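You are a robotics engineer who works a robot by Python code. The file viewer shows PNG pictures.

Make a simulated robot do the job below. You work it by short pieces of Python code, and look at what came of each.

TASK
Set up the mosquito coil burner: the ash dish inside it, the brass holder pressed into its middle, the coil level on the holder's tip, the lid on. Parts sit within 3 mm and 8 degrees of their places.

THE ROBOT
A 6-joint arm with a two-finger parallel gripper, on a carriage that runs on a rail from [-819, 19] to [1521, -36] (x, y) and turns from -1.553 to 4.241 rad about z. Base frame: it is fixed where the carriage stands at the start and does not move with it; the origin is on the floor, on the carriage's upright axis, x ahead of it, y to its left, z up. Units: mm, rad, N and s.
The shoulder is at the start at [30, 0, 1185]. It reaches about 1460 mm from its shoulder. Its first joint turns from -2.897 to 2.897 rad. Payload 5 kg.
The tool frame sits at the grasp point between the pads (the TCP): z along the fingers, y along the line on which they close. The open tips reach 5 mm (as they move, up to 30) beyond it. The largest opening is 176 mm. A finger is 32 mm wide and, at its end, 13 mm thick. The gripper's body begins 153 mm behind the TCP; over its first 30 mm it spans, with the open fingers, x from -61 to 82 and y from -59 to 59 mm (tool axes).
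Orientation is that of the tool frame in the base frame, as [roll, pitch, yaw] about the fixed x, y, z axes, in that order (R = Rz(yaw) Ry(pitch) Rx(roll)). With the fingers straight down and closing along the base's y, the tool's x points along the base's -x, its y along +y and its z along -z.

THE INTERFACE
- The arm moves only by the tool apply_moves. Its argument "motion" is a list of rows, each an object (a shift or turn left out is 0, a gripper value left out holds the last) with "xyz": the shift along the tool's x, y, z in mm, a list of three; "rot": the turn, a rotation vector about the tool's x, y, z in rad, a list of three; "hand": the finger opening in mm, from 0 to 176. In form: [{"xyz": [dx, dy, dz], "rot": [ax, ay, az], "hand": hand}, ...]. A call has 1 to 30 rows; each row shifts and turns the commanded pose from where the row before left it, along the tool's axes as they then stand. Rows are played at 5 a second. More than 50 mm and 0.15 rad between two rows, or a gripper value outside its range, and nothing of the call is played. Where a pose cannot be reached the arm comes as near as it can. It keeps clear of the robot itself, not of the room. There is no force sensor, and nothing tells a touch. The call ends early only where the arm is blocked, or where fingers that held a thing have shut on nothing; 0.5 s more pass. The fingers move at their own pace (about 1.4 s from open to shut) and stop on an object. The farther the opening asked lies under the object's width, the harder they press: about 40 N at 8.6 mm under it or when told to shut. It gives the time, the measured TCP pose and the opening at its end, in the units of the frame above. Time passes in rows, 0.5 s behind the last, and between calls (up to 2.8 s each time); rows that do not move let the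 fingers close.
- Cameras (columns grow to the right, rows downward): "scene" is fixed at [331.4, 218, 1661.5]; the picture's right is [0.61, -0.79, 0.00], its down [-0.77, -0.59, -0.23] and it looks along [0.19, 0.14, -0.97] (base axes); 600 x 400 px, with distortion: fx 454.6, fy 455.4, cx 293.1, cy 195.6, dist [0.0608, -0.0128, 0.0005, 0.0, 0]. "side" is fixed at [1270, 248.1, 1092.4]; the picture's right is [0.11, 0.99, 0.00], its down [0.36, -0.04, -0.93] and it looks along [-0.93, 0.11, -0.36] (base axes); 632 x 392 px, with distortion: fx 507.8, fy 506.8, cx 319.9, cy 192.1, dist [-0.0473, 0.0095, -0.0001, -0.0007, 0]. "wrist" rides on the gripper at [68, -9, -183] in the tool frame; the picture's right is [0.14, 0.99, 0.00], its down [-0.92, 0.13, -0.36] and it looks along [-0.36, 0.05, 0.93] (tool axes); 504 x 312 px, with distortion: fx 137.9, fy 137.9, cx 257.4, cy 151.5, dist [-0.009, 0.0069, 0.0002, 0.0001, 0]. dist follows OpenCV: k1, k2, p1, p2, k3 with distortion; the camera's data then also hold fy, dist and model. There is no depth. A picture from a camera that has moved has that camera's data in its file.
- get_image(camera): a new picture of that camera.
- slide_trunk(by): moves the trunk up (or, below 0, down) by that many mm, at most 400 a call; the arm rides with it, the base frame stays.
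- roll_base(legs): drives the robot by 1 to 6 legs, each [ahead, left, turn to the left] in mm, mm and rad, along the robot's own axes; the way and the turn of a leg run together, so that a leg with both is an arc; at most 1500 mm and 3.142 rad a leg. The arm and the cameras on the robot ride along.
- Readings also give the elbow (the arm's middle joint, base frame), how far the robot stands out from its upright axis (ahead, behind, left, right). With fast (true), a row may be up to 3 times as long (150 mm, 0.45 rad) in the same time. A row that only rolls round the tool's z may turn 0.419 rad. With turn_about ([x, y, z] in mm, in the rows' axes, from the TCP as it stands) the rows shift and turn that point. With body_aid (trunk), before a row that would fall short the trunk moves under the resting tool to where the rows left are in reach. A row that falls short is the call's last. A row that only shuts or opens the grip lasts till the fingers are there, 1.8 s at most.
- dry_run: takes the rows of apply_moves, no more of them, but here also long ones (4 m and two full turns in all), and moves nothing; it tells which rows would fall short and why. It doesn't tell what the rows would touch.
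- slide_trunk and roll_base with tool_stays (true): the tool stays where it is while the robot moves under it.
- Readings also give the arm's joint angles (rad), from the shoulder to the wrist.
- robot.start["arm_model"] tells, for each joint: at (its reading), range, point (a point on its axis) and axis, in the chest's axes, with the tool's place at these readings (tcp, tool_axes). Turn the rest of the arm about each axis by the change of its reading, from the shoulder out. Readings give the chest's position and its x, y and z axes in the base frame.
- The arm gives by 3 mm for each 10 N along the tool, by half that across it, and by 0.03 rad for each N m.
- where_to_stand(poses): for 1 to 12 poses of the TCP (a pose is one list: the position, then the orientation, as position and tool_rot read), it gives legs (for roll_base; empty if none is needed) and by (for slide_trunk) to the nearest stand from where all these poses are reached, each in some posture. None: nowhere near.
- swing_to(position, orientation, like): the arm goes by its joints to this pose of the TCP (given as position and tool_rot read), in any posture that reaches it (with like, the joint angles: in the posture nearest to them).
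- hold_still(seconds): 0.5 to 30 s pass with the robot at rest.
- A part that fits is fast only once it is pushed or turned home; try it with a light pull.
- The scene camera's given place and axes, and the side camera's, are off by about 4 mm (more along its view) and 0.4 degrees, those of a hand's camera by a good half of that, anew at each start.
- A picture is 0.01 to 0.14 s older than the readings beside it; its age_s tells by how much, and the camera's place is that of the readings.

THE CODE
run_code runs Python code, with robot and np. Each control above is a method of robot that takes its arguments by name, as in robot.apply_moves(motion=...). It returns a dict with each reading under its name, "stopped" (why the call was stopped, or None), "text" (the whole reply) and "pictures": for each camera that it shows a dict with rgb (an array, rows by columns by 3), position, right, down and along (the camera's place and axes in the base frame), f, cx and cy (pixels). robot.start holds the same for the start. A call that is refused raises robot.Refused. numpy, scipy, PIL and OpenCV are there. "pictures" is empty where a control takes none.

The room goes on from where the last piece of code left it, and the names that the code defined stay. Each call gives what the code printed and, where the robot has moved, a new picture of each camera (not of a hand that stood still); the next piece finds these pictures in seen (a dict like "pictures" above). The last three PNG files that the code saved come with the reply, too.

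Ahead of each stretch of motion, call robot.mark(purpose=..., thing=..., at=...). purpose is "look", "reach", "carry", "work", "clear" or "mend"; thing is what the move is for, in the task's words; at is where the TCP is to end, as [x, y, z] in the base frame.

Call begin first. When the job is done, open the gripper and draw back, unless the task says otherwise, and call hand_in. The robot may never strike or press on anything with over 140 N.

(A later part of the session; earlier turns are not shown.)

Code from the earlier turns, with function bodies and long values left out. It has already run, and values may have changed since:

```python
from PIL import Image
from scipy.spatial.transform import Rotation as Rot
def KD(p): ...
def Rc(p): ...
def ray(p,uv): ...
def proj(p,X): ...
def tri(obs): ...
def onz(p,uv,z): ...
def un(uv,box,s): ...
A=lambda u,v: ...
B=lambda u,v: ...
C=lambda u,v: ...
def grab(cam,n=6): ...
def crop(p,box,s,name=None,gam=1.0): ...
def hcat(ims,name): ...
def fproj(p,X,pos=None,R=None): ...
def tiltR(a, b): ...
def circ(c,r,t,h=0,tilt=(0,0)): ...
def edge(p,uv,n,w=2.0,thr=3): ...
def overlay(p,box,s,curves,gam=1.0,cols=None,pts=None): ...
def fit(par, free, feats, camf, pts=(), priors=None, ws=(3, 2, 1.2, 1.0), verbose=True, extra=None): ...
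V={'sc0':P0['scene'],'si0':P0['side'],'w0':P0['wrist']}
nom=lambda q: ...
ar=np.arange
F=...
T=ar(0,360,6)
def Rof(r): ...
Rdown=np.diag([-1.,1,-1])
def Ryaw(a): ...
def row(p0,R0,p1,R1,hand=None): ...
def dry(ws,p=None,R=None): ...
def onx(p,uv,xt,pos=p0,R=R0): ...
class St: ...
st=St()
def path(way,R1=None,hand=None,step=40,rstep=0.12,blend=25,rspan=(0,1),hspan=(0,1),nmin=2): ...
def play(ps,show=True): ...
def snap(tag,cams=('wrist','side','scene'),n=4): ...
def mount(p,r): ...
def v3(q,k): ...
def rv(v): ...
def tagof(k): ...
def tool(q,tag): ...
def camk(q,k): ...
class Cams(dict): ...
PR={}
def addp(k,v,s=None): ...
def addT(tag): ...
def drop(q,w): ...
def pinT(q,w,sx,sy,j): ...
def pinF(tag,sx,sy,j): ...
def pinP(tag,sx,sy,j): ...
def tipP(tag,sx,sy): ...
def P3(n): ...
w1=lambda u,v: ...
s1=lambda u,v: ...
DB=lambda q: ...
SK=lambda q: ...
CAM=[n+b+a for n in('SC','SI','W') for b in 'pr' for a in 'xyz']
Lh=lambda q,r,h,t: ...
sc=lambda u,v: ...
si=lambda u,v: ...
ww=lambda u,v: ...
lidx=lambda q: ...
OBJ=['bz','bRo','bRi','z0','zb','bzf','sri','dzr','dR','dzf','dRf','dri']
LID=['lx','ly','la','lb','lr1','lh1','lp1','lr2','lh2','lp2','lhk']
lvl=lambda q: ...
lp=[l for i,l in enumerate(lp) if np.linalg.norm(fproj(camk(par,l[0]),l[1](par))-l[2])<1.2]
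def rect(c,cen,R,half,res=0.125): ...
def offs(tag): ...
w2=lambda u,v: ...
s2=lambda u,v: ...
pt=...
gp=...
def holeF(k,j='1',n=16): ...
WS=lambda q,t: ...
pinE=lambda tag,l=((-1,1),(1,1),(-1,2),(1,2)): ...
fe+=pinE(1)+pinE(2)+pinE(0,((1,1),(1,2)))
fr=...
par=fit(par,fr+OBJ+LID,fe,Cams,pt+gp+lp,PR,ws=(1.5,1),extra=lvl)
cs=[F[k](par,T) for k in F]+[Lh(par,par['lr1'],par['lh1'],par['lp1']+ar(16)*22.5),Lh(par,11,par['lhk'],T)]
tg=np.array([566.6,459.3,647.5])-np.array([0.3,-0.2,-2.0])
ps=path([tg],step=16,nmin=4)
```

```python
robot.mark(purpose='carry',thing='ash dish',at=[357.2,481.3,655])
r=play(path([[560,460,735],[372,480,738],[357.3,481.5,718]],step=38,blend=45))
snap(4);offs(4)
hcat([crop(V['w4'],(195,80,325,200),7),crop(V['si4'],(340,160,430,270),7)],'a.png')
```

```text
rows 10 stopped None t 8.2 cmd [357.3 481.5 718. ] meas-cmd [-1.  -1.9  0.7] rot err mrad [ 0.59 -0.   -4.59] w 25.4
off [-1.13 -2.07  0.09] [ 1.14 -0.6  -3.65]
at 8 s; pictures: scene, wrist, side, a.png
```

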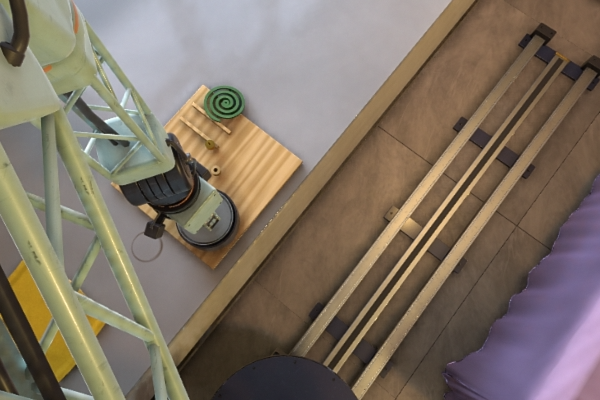

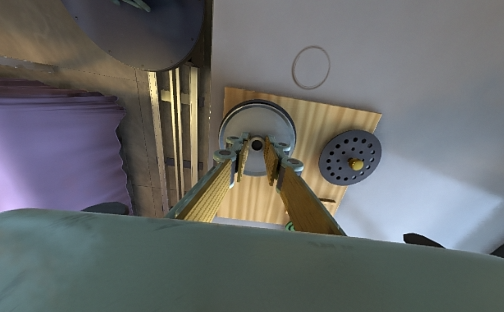

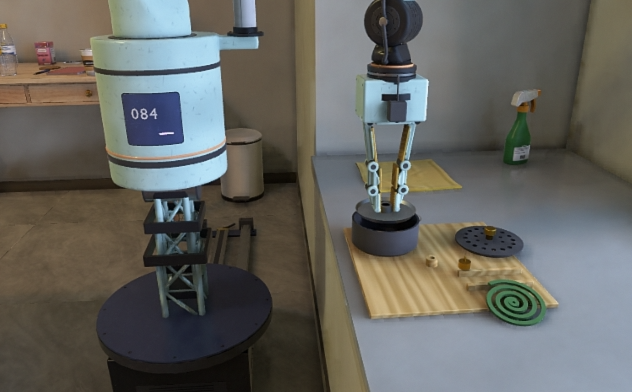

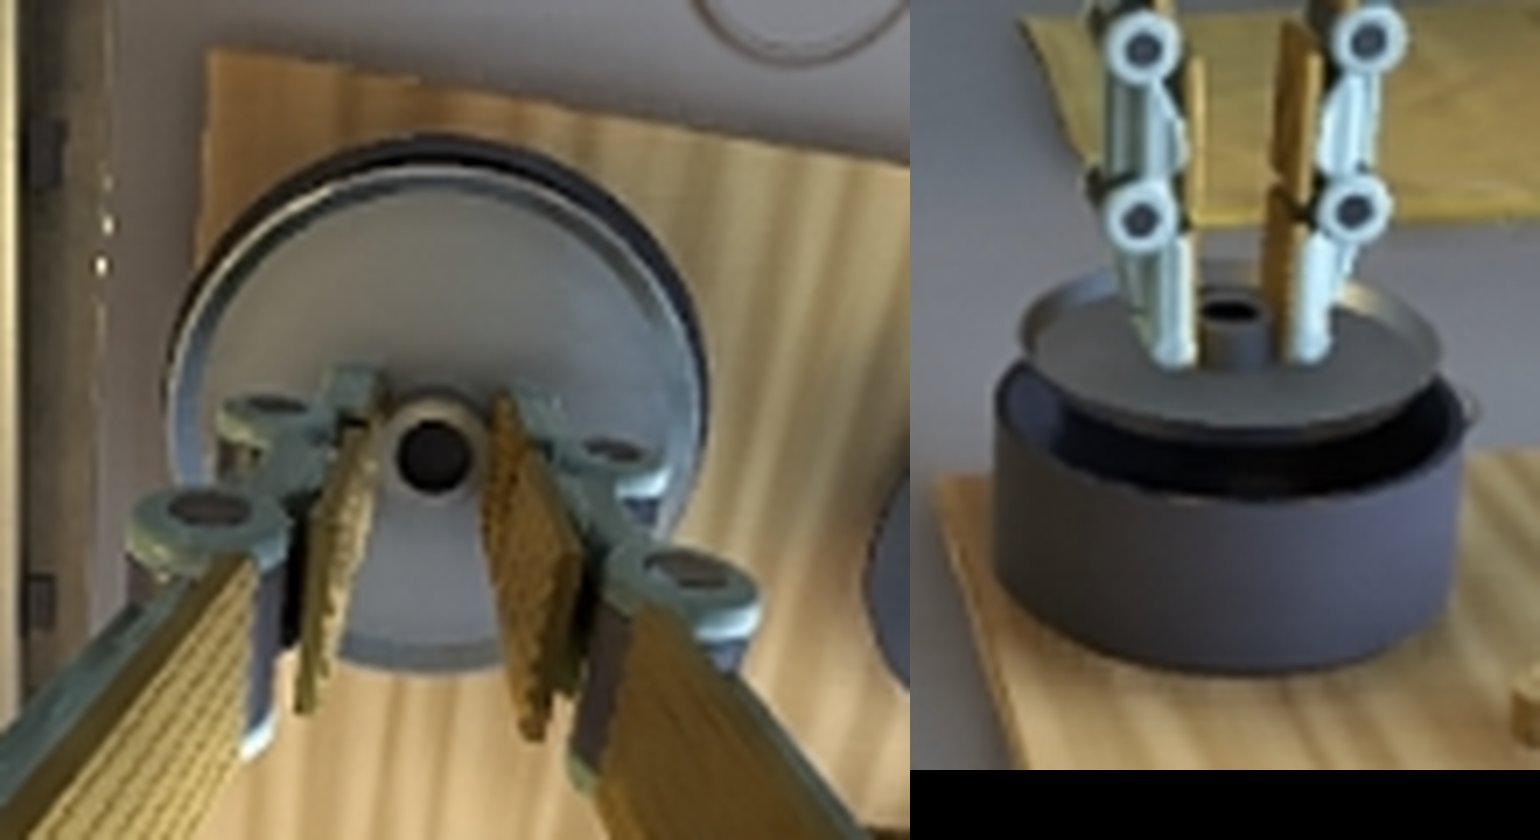

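```python
def Hc(tag,n,r,h,t,q):
    # circle on a held part n: centre (n x,y,z) in 'upright' tool axes, h above it
    T_,R=tool(q,tag);return circ(v3(q,n),r,t,h,(q.get(n+'a',0),q.get(n+'b',0)))@(R@Rdown).T+T_
for t_ in(3,4): addT(t_);addp(f'T{t_}w',0,1.5)
par.update(Dx=1,Dy=0,Dz=-18.7,Da=0,Db=0)
def dishE(tag):
    w=f'w{tag}'
    return [(w,lambda q,t:Hc(tag,'D',q['dri'],0,t,q),ar(0,360,30)),(w,lambda q,t:Hc(tag,'D',q['dRf'],q['dzf']-q['dzb'],t,q),np.r_[ar(90,271,10),ar(-20,21,10)]),
    (f'si{tag}',lambda q,t:Hc(tag,'D',q['dri'],0,t,q),np.r_[ar(-60,61,30),ar(150,241,30)])]
fe3=dishE(3)+pinE(3)+[('w3',F['bi'],ar(-50,50,8)),('w3',F['bb'],ar(-70,30,8)),('w3',WS,ar(0,360,40))]+[('w3',holeF(k),ar(0,360,90)) for k in range(16) if 250<(par['lp1']+k*22.5)%360<360]
fe4=dishE(4)+pinE(4)+[('w4',F['bo'],ar(100,255,6))]+[('w4',holeF(k),ar(0,360,90)) for k in range(16) if 170<(par['lp1']+k*22.5)%360<360]
fe+=fe3+fe4
fr=[k for k in par if k in PR]+[n+a for n in('ws','cc','c1','c2','c3','c4','lk','ht') for a in 'xyz']+['dx','dy','dzb','bx','by','bzs','wsr','lhr','Dx','Dy','Dz']
import time;t0=time.time()
par=fit(par,fr+OBJ+LID,fe,Cams,pt+gp+lp,PR,ws=(1.2,1),extra=lvl,verbose=False);print(time.time()-t0)
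def show(*ks): print(', '.join(f"{k}={par[k]:.4g}" if abs(par[k])<1 else f"{k}={par[k]:.2f}" for k in ks),'| sd',[round(float(fit.sd.get(k,0)),3) for k in ks])
show('bx','by','bz','bzs','bzf','zb','Dx','Dy','Dz','T4px','T4py','T4pz','T3w','T4w','gtz',*CAM[12:])
print(tool(par,4)[0],Hc(4,'D',0,0,0,par))
cs=[F['bo'](par,T),F['bi'](par,T),Hc(4,'D',par['dri'],0,T,par),Hc(4,'D',par['dR'],par['dzr']-par['dzb'],T,par),Hc(4,'D',par['dRf'],par['dzf']-par['dzb'],T,par)]
hcat([overlay(camk(par,'w4'),(205,85,315,200),7,cs),overlay(camk(par,'si4'),(340,160,430,270),7,cs)],'a.png')
overlay(camk(par,'sc4'),(165,180,250,260),9,cs).save('b.png')
```

```text
21.608968257904053
bx=357.71, by=480.89, bz=669.20, bzs=634.51, bzf=618.78, zb=613.05, Dx=0.591, Dy=-0.2192, Dz=-19.24, T4px=0.06351, T4py=0.3498, T4pz=-0.2778, T3w=-0.7653, T4w=-0.8227, gtz=28.72, Wpx=0.4855, Wpy=0.2926, Wpz=0.7765, Wrx=0.004021, Wry=-0.002588, Wrz=0.001347 | sd [0.404, 0.318, 0.972, 1.027, 1.146, 1.209, 0.264, 0.17, 0.935, 0.288, 0.272, 0.277, 0.449, 0.474, 0.862, 0.353, 0.249, 0.936, 0.001, 0.001, 0.001]
[356.24 479.78 717.81] [[356.84 479.59 698.57]]
at 8 s; pictures: a.png, b.png
```

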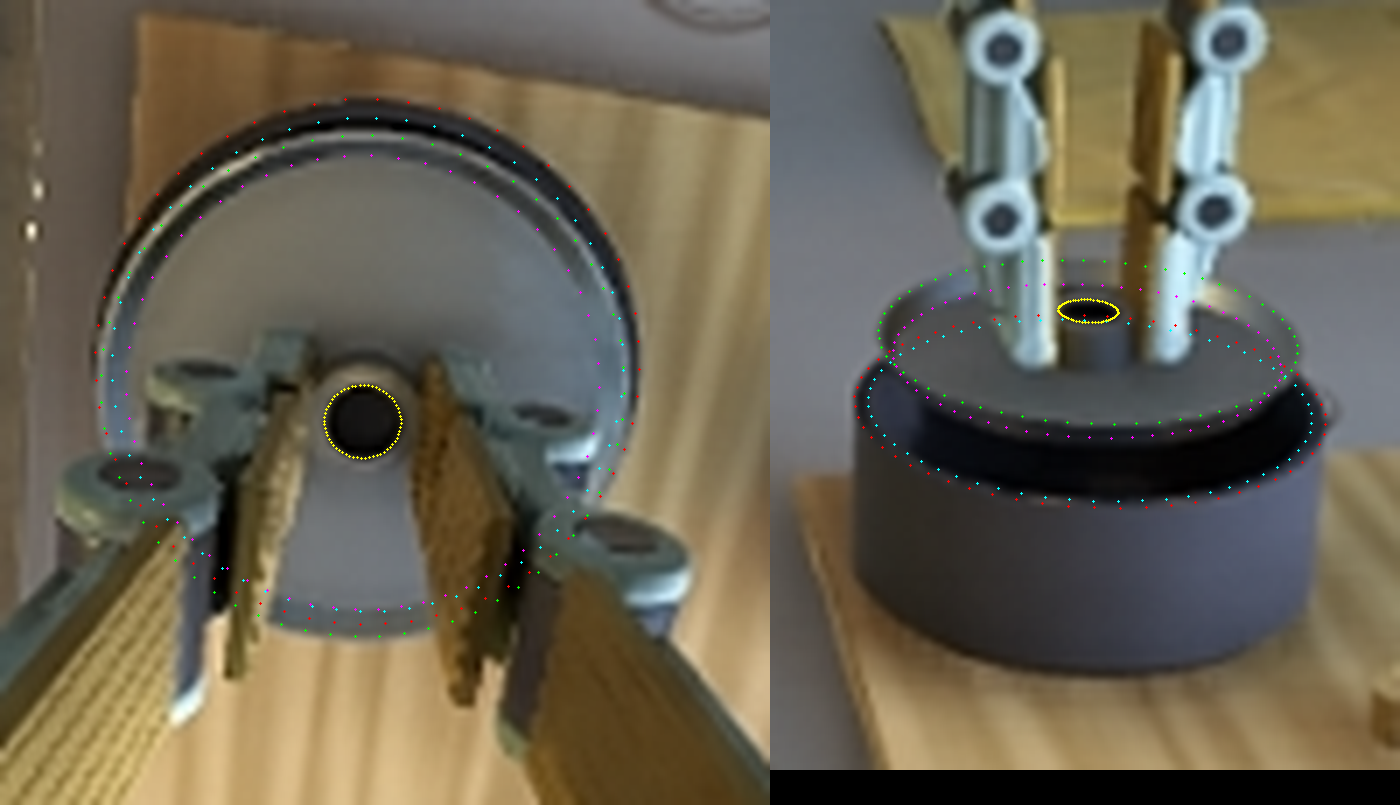

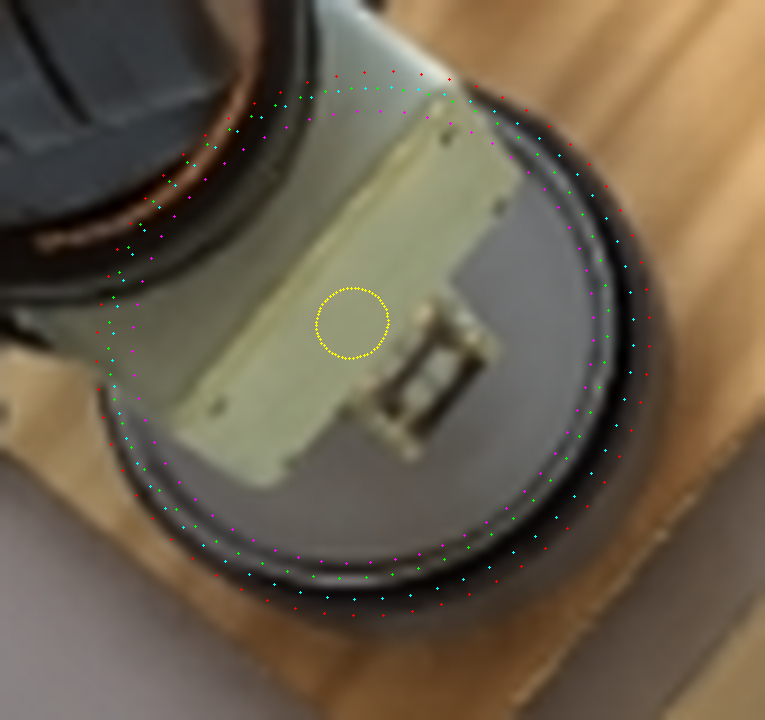

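```python
r=play(path([[358.0,482.4,708],[358.0,482.4,674.5]],step=14,blend=6))
snap(5);offs(5)
def local(tag,feats,free=(),pts=(),ws=(1.5,1,1),extra=None):
    global par
    ks=addT(tag);addp(f'T{tag}w',0,1.5)
    par=fit(par,ks+[f'T{tag}w']+list(free),feats,Cams,pts,PR,ws=ws,extra=extra)
    print('tool',tool(par,tag)[0],1000*Rot.from_matrix(tool(par,tag)[1]@Rdown).as_rotvec())
lidE=lambda tag:[(f'w{tag}',holeF(k),ar(0,360,90)) for k in range(16) if 170<(par['lp1']+k*22.5)%360<360]
local(5,dishE(5)[:2]+pinE(5)+[('w5',F['bo'],ar(100,255,6))]+lidE(5),['Dx','Dy'])
print(Hc(5,'D',0,0,0,par),par['bx'],par['by'])
cs=[F['bo'](par,T),F['bi'](par,T),Hc(5,'D',par['dri'],0,T,par),F['so'](par,T)]
hcat([overlay(camk(par,'w5'),(205,80,315,200),7,cs,gam=.7),crop(V['w5'],(240,125,275,160),20,gam=.5)],'a.png')
```

```text
rows 5 stopped None t 9.6 cmd [358.  482.4 674.5] meas-cmd [ 0.1 -1.7 -1.6] rot err mrad [ 2.6   1.99 -4.6 ] w 25.4
off [-0.61 -2.39 -1.33] [ 2.8   1.44 -4.39]
T5px=0.28±0.09, T5py=0.31±0.09, T5pz=-0.14±0.15, T5rx=0.0004±0.0007, T5ry=-0.0001±0.0010, T5rz=0.0008±0.0007, T5w=-0.75±0.32, Dx=0.63±0.12, Dy=-0.14±0.13
rms [0.4, 0.9, 0.5, 0.5, 0.6, 0.3, 0.6, 0.4, 0.4, 0.9, 0.5, 0.5, 0.7, 0.4, 0.3]
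tool [357.67 480.32 673.04] [ 3.16  1.39 -3.63]
[[358.27 480.24 653.8 ]] 357.7108538051161 480.88664628307407
at 10 s; pictures: scene, wrist, side, a.png
```

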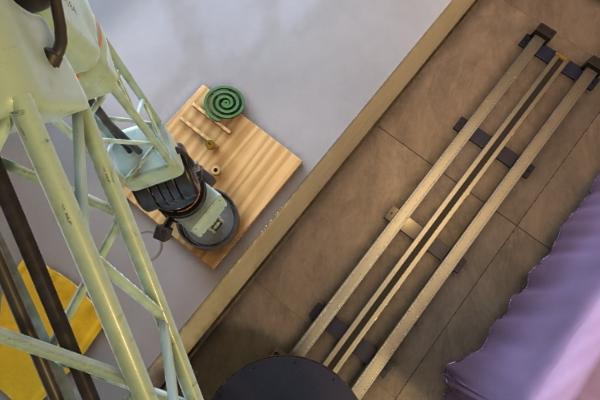

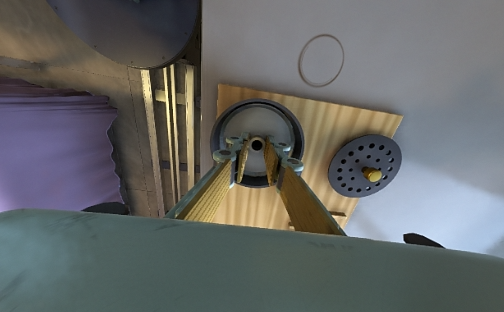

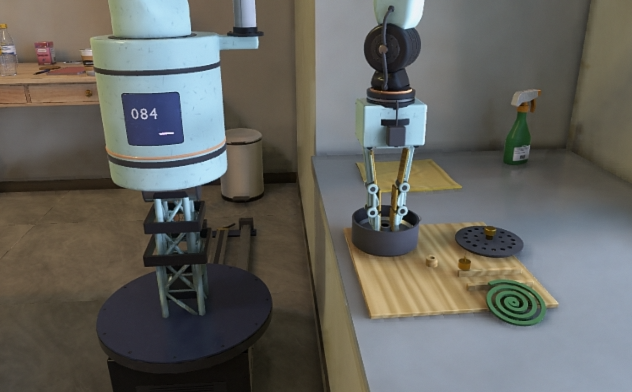

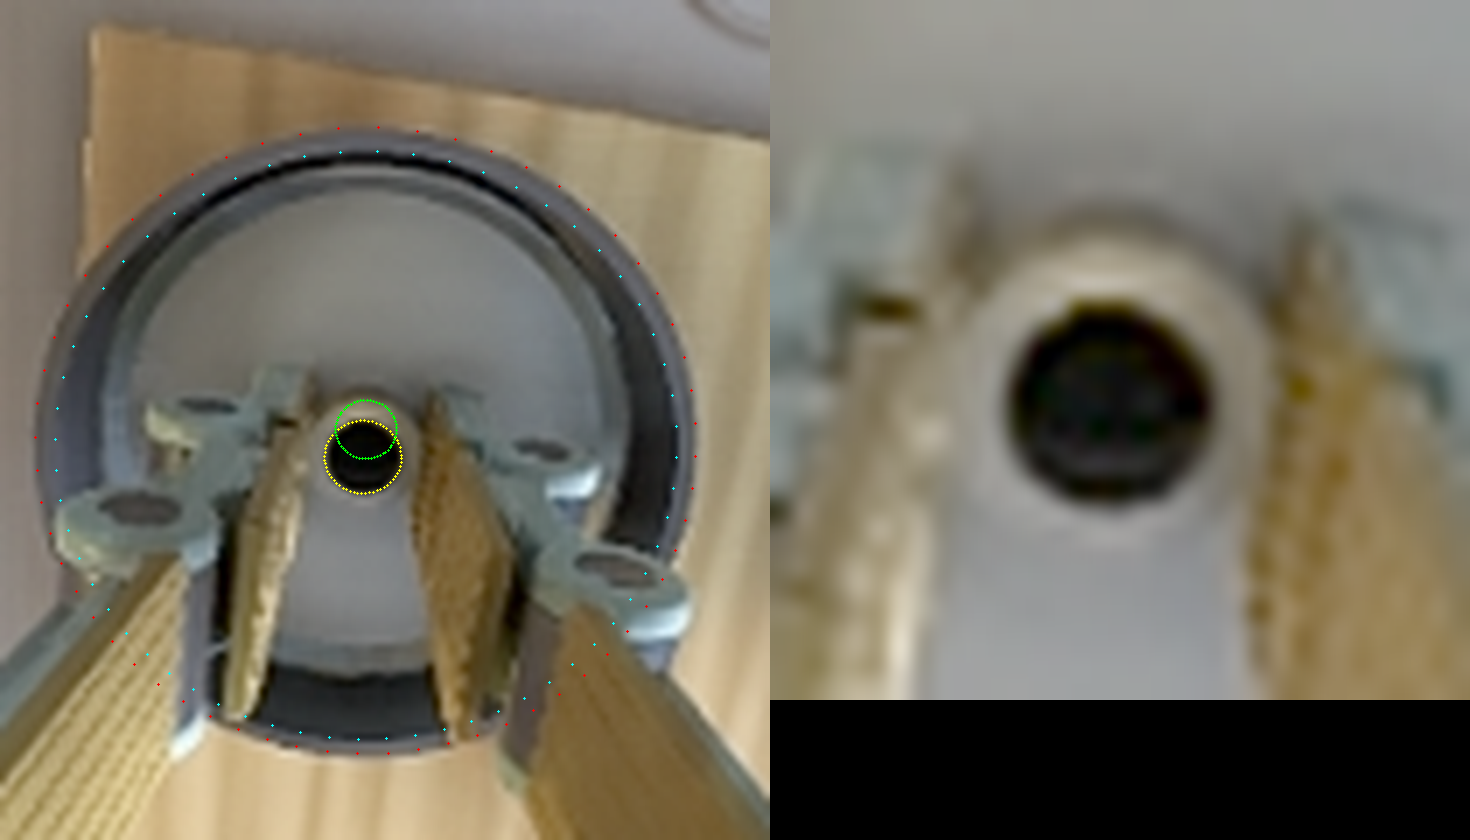

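```python
r=play([(np.array([357.5,483.0,z]),Rdown,None) for z in(673.5,670,665,660,656.5,654.3)])
snap(6);offs(6)
local(6,dishE(6)[:2]+pinE(6,((-1,1),(1,1)))+[('w6',F['bo'],ar(100,255,6)),('w6',F['bi'],ar(100,255,6))]+lidE(6),['Dx','Dy','Dz'])
print(Hc(6,'D',0,0,0,par),par['bx'],par['by'])
cs=[F['bo'](par,T),F['bi'](par,T),Hc(6,'D',par['dri'],0,T,par),F['si'](par,T)]
hcat([overlay(camk(par,'w6'),(200,80,320,200),7,cs,gam=.7),crop(V['w6'],(240,125,275,160),20,gam=.5)],'a.png')
```

```text
rows 6 stopped None t 11.0 cmd [357.5 483.  654.3] meas-cmd [ 0.2 -0.4 -0.9] rot err mrad [ 2.6   1.99 -4.6 ] w 25.4
off [-0.21 -0.83 -0.59] [ 2.93  1.97 -4.58]
T6px=0.30±0.06, T6py=-0.65±0.07, T6pz=0.19±0.16, T6rx=-0.0001±0.0007, T6ry=-0.0001±0.0009, T6rz=0.0006±0.0007, T6w=-1.11±0.44, Dx=0.66±0.14, Dy=-0.17±0.12, Dz=-19.72±0.49
rms [0.4, 0.9, 0.6, 0.8, 0.5, 0.8, 0.4, 0.5, 0.5, 0.3, 0.7, 0.5, 0.5, 0.4]
tool [357.58 481.52 653.9 ] [ 2.78  1.87 -3.97]
[[358.2  481.4  634.17]] 357.7108538051161 480.88664628307407
at 11 s; pictures: scene, wrist, side, a.png
```

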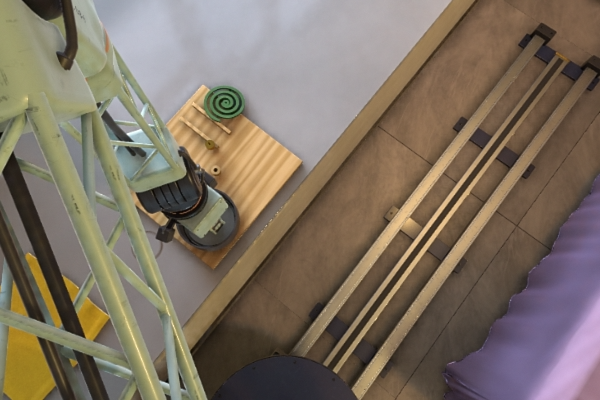

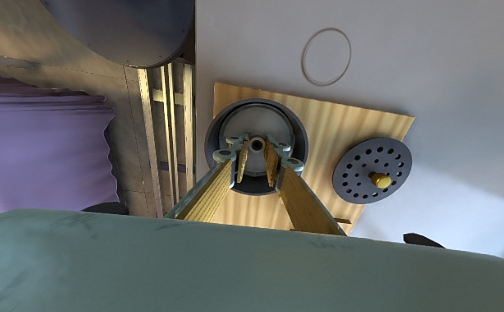

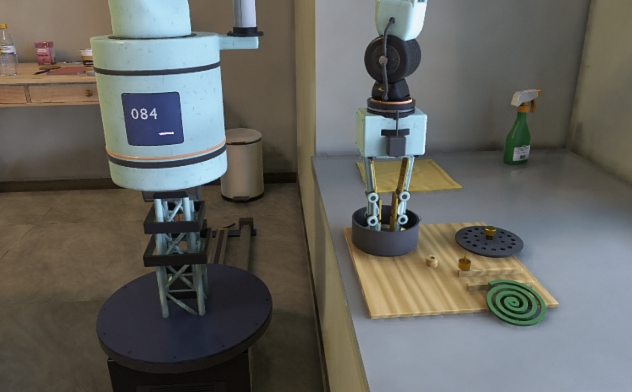

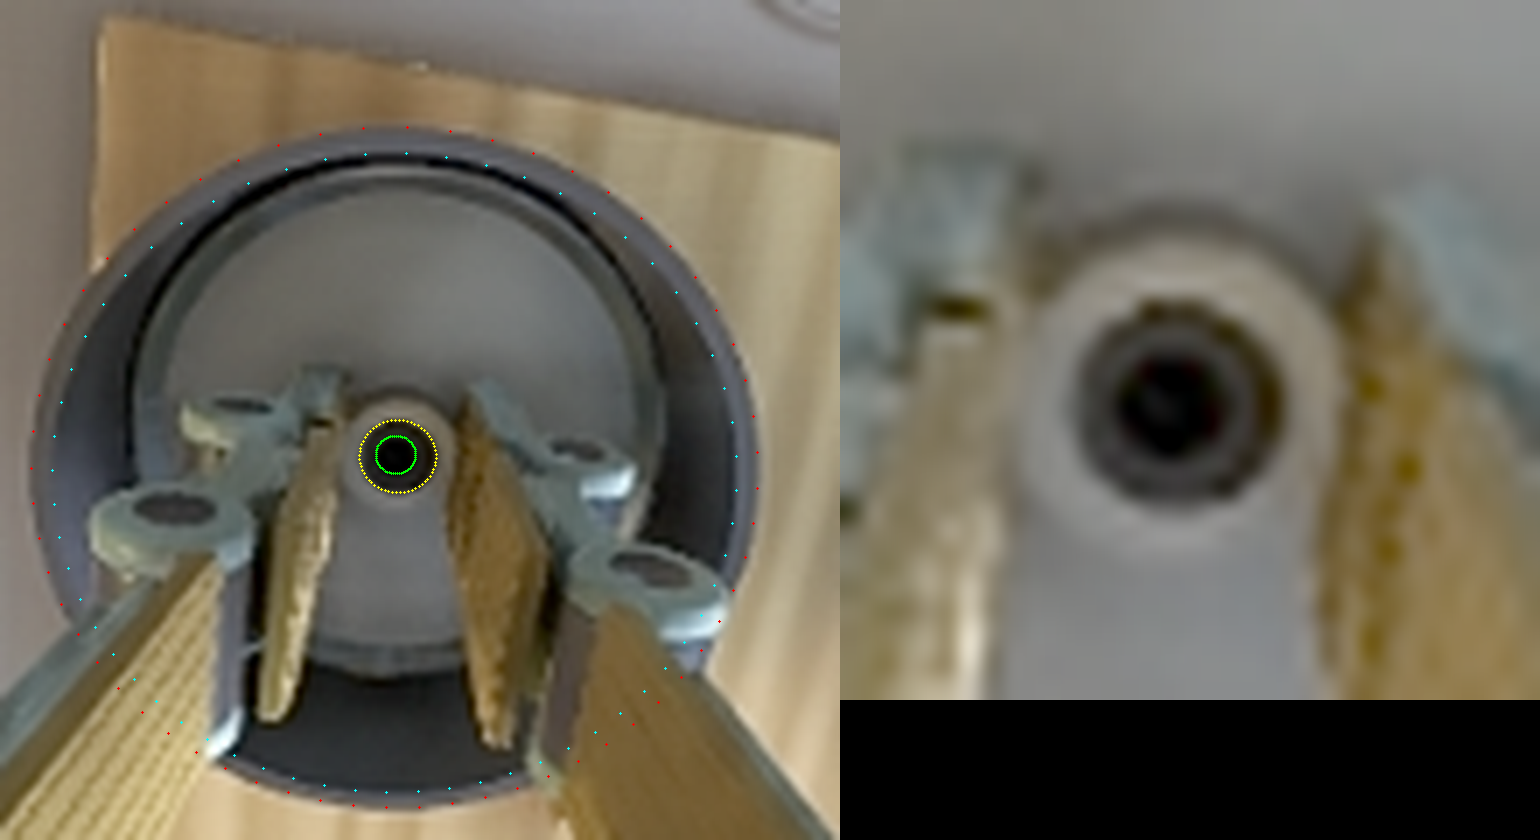

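```python
par.update(hr=10.5,hh=13,hp=12,hs=14,ha=0,hb=0)
Hh=lambda q,r,h,t:circ(v3(q,'ht'),r,t,h,(q['ha'],q['hb']))
def around(v,X,half,s,cs=None,gam=1):
    c=camk(par,v);u=np.round(fproj(c,X)[0]).astype(int);box=(u[0]-half,u[1]-half,u[0]+half,u[1]+half)
    around.box[v]=box
    return overlay(c,box,s,cs or [],gam=gam)
around.box={}
def grid(ims,n,name):
    w=max(i.width for i in ims);h=max(i.height for i in ims);o=Image.new('RGB',(w*n,h*-(-len(ims)//n)))
    for j,i in enumerate(ims):o.paste(i,(j%n*w,j//n*h))
    o.save(name)
vs=['sc0','si0','si6','w0','w2','w3']
grid([around(v,v3(par,'ht')-[0,0,4],15,16) for v in vs],3,'a.png')
T2=ar(0,360,15)
hc=lambda q:[Hh(q,q['hr'],0,T2),Hh(q,q['hr'],-q['hh'],T2),np.r_[Hh(q,0,q['hp'],0),Hh(q,0,0,0)],Hh(q,4,-q['hh']-q['hs'],T2)]
grid([around(v,v3(par,'ht')-[0,0,4],15,16,hc(par)) for v in vs],3,'b.png')
```

```text
at 11 s; pictures: a.png, b.png
```

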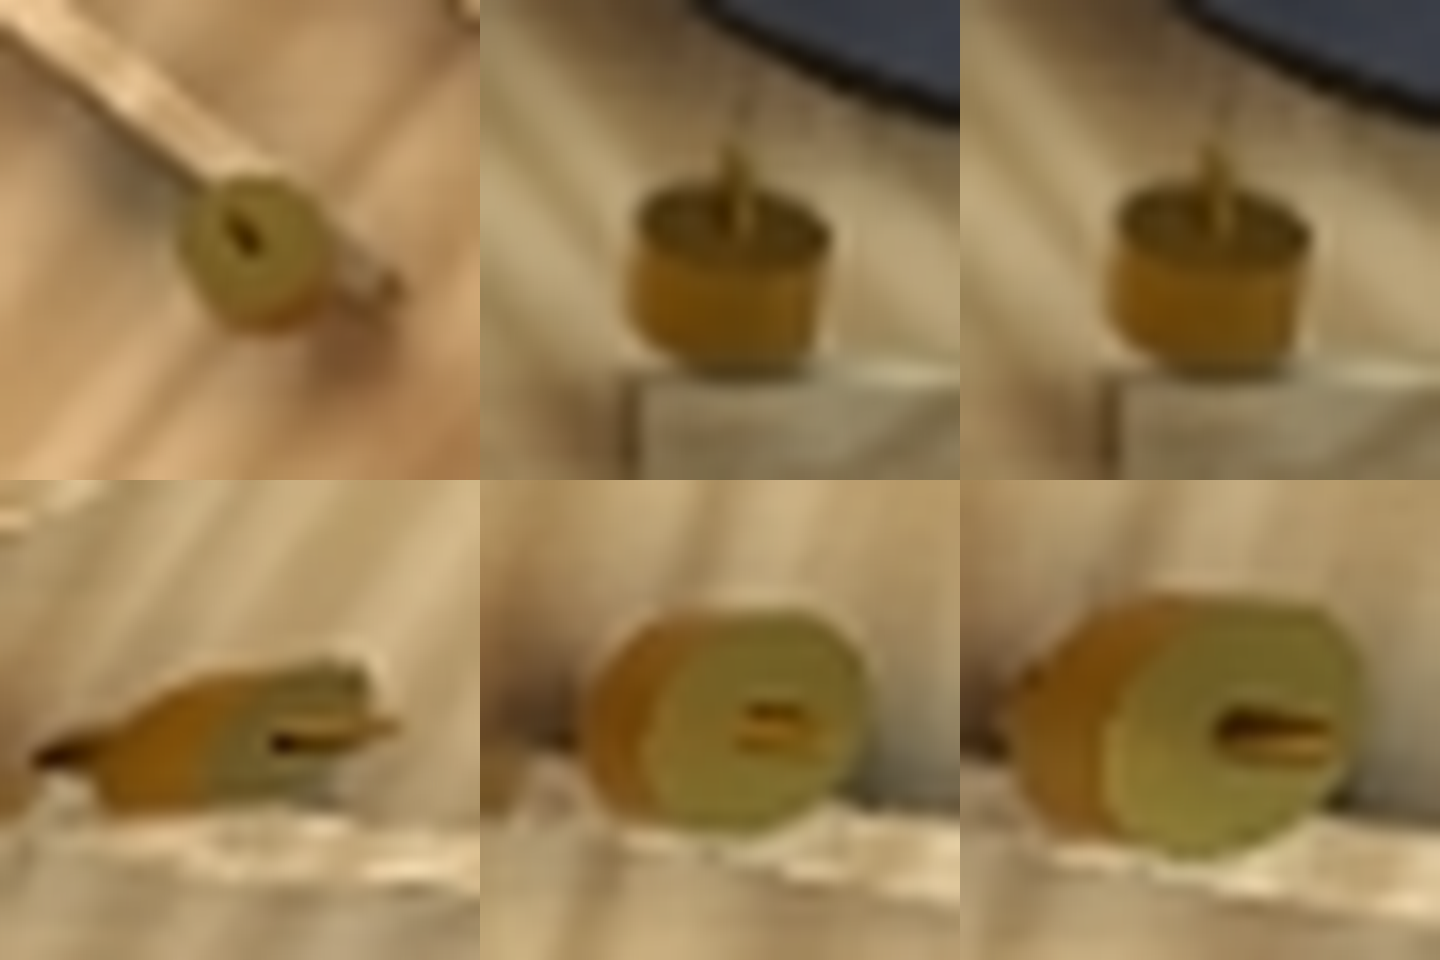

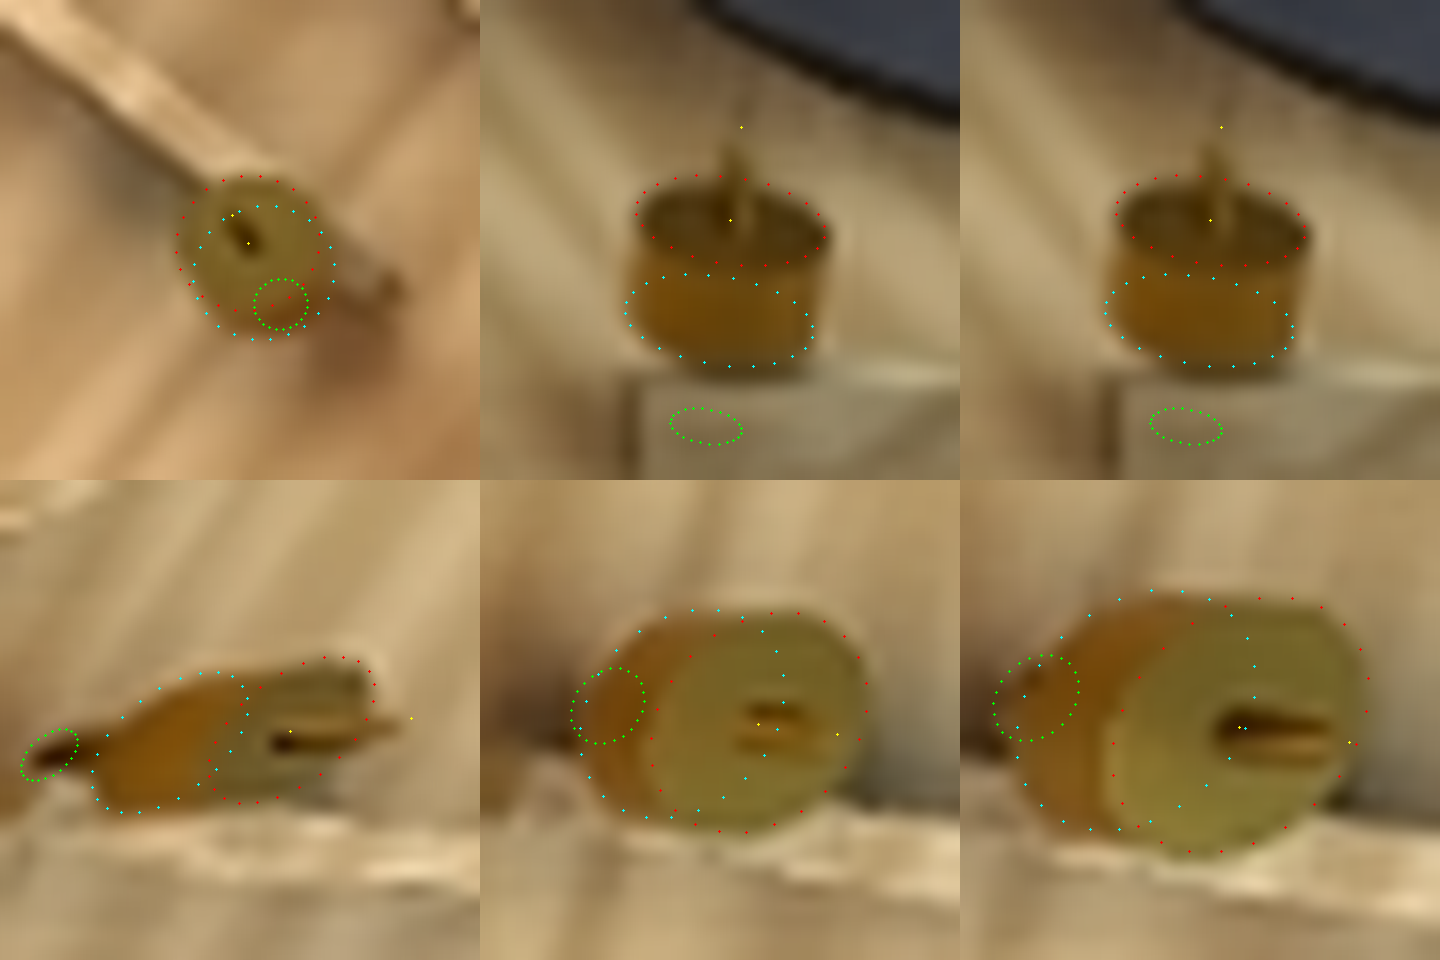

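```python
def sil(v,X):
    d=camk(par,v)['position']-X;return np.degrees(np.arctan2(d[1],d[0]))
HT=lambda q,t:Hh(q,q['hr'],0,t);HB=lambda q,t:Hh(q,q['hr'],-q['hh'],t)
feh=[]
for v in ['sc0','si0','w0','w1','w2','w3']:
    a=sil(v,v3(par,'ht'))
    feh+=[(v,HT,ar(0,360,20) if v!='sc0' else a+ar(100,261,20)),(v,HB,a+(ar(-80,81,20) if v!='si0' else np.array([-80,-60,-45,60,80])))]
    for s_ in(-90,90): feh.append((v,(lambda q,t,a=a+s_:np.concatenate([Hh(q,q['hr'],-h,a) for h in t])),np.array([3.,6,9])))
par=fit(par,['htx','hty','htz','hr','hh','ha','hb'],feh,Cams,ws=(1.2,1))
# coil
par.update(cr0=44.3,cp=14,cw=7.5,cth=4.5,cend=205)
def Cs(q,t,side,h=0):
    t=np.atleast_1d(t);r=q['cr0']+q['cp']*t/360+side*q['cw']/2;tt=np.radians(t)
    return np.c_[r*np.cos(tt),r*np.sin(tt),h+0*tt]@tiltR(q['ca'],q['cb']).T+v3(q,'cc')
def coilE(v,Cs=Cs,a=None,tmin=-700):
    a=sil(v,v3(par,'cc')) if a is None else a;t=ar(tmin,200,12.);c=np.cos(np.radians(t-a))
    return [(v,lambda q,t:Cs(q,t,1),t[(c<-.1)|((c>.5)&(t<-160))]),(v,lambda q,t:Cs(q,t,-1),t[(c>.1)|((c<-.5)&(t<-160))])]
fec=sum([coilE(v) for v in('sc0','si0','w2','w3')],[])+[('si0',lambda q,t:Cs(q,t,1,-q['cth']),ar(-90,30,8))]
par=fit(par,['ccx','ccy','ccz','ca','cb','cr0','cp','cw','cth'],fec,Cams,[p for p in pt if np.allclose(p[1](par),v3(par,'cc'))],ws=(1.2,1,1))
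tt=ar(-800,206,5.)
cc=lambda q:[Cs(q,tt,1),Cs(q,tt,-1),Cs(q,ar(-155,206,5.),1,-q['cth']),v3(q,'cc')[None]]
grid([around(v,v3(par,'cc'),36,10,cc(par)) for v in('si0','w3')]+[around(v,v3(par,'cc'),12,30) for v in('si0','w3')],2,'a.png')
```

```text
htx=498.30±0.08, hty=596.71±0.12, htz=639.56±0.16, hr=10.94±0.06, hh=12.07±0.25, ha=-0.0232±0.0118, hb=0.0013±0.0121
rms [0.5, 0.3, 0.5, 1.2, 0.5, 0.5, 0.8, 1.2, 0.8, 0.8, 0.9, 0.2, 1.0, 0.8, 0.4, 0.9, 0.9, 0.7, 0.8, 0.7, 1.0, 0.9, 0.3, 0.6]
ccx=608.41±0.06, ccy=640.95±0.07, ccz=620.21±0.07, ca=0.2020±0.0022, cb=-0.0057±0.0028, cr0=44.67±0.08, cp=14.10±0.06, cw=7.50±0.08, cth=4.54±0.24
rms [0.9, 0.4, 1.3, 0.5, 1.1, 0.7, 0.9, 0.5, 0.3, 0.6, 0.5, 0.7, 0.4, 0.3]
at 11 s; pictures: a.png
```

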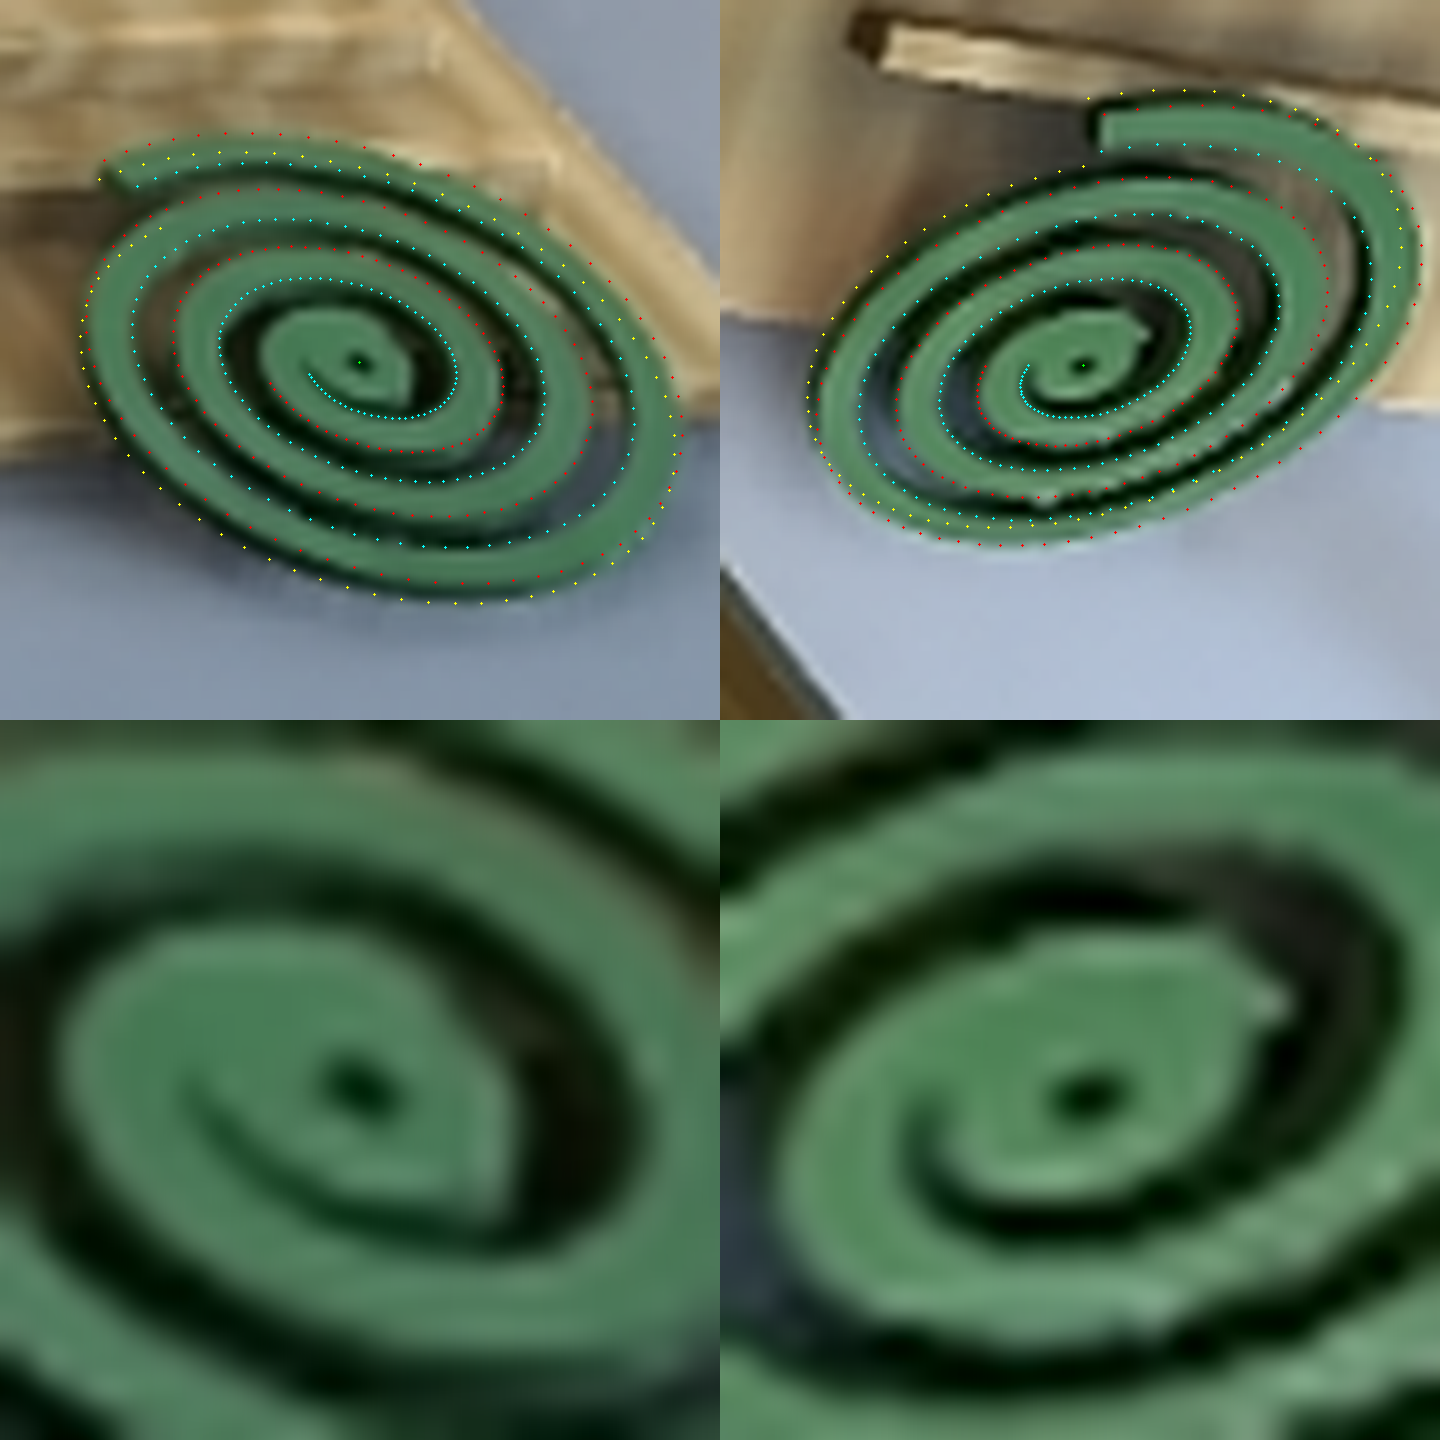

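```python
def fbox(q,tag,sy,th=13,hw=16,H=35):
    T_,R=tool(q,tag);w=V[f'w{tag}']['w']+q.get(f'T{tag}w',0);zt=q['gtz']-drop(q,w);out=[]
    for h in(0,10,20,30):
        pts_=[(x,sy*(w/2+y),zt-h) for x in(-hw,hw) for y in np.linspace(0,th,7)]+[(x,sy*(w/2+y),zt-h) for x in np.linspace(-hw,hw,9) for y in(0,th)]
        out.append(np.array(pts_)@R.T+T_)
    return out
ims=[];ims2=[]
for v,tag,sy in(('si0',0,1),('si0',0,-1),('si1',1,-1),('si2',2,1),('si3',3,-1),('sc0',0,1)):
    b=fbox(par,tag,sy);ims.append(around(v,b[2].mean(0),25,10,b));ims2.append(around(v,b[2].mean(0),25,10))
grid(ims,3,'a.png');grid(ims2,3,'b.png')
```

```text
at 11 s; pictures: a.png, b.png
```

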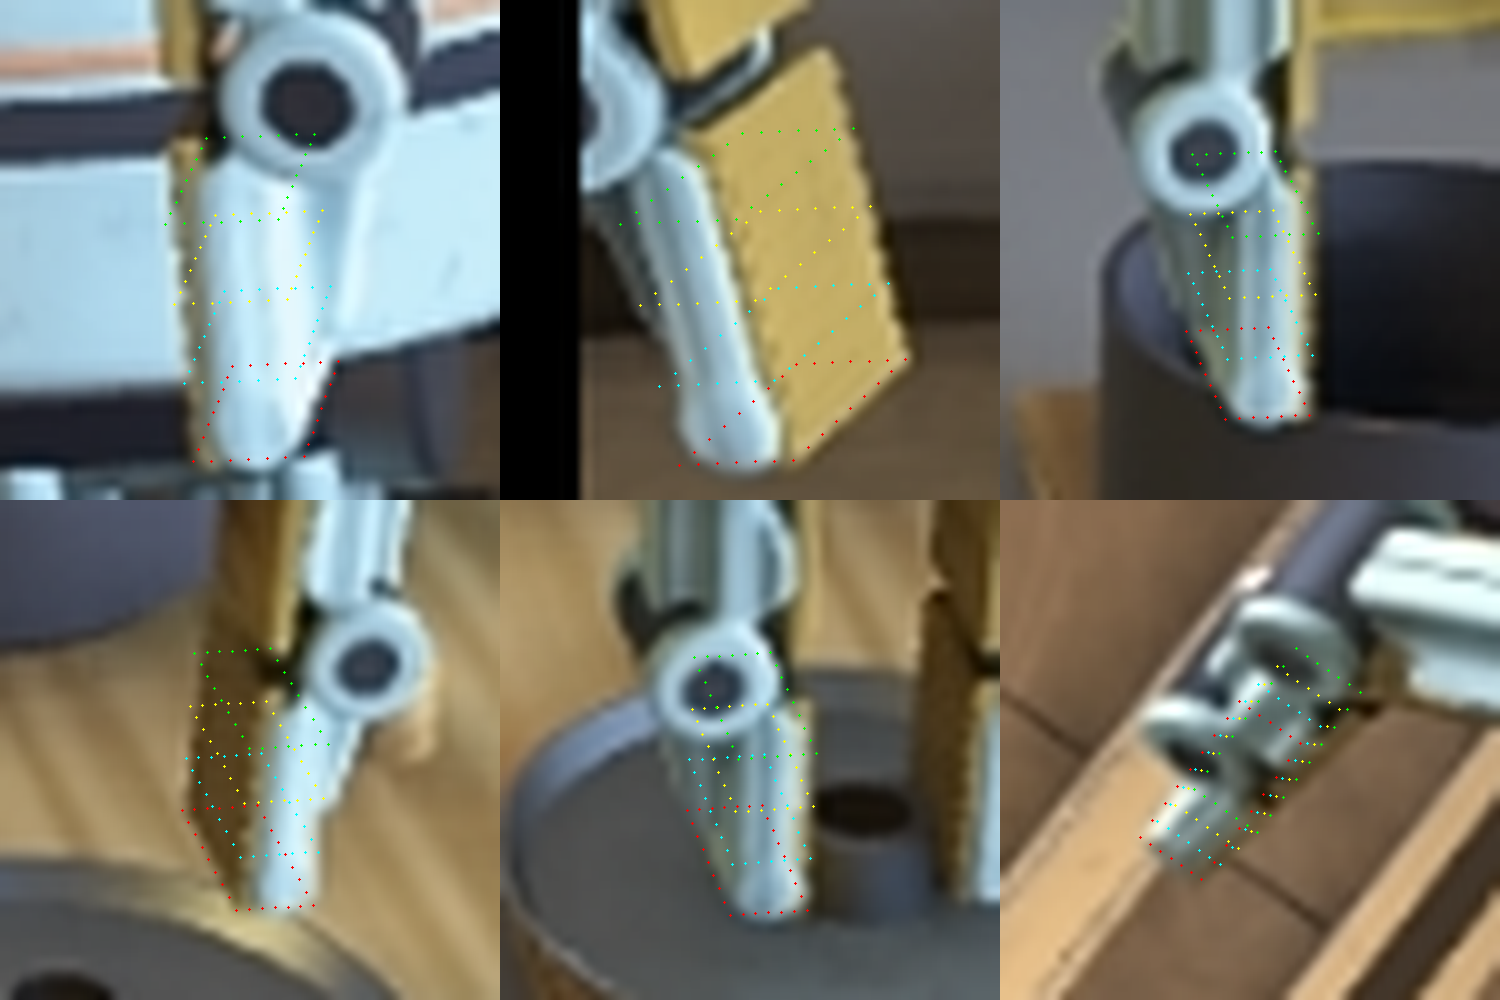

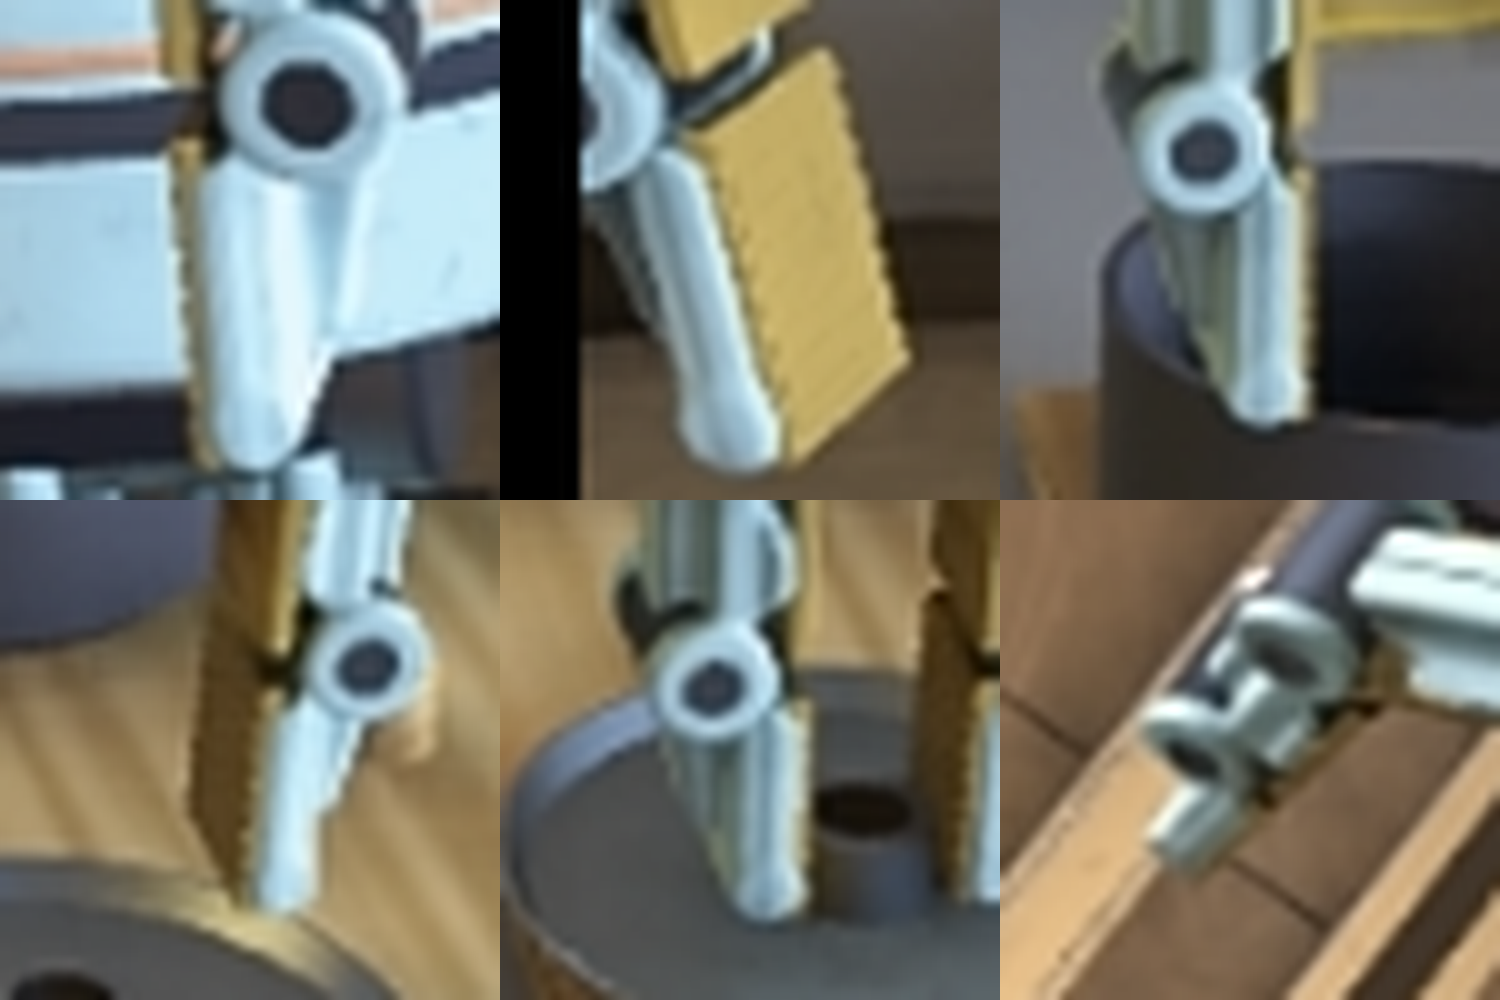

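```python
robot.mark(purpose='clear',thing='ash dish',at=[357.5,481.5,715])
r=play([(st.p+[0,0,-0.6],Rdown,None),(st.p+[0,0,-0.6],Rdown,38)]+path([[357.5,483,716]],step=25))
snap(7,n=3);offs(7)
robot.mark(purpose='reach',thing='brass holder',at=[498.3,596.7,658])
r=play(path([[372,495,728],[492,592,716],[498.8,597.9,688]],step=38,blend=30))
snap(8);offs(8)
hcat([crop(V['w7'],(205,80,315,190),7,gam=.7),crop(V['w8'],(205,80,315,190),7)],'a.png')
```

```text
rows 6 stopped None t 12.8 cmd [357.5 483.  716. ] meas-cmd [-0.6 -1.6 -0.8] rot err mrad [ 2.6   1.99 -4.6 ] w 37.6
off [-0.33 -0.78 -1.36] [ 3.41  1.08 -4.43]
rows 7 stopped None t 14.6 cmd [498.8 597.9 688. ] meas-cmd [-0.7 -0.5  0.7] rot err mrad [-1.58  7.   -2.59] w 37.6
off [-1.71 -0.83  0.65] [-1.27  6.27 -3.39]
at 15 s; pictures: scene, wrist, side, a.png
```

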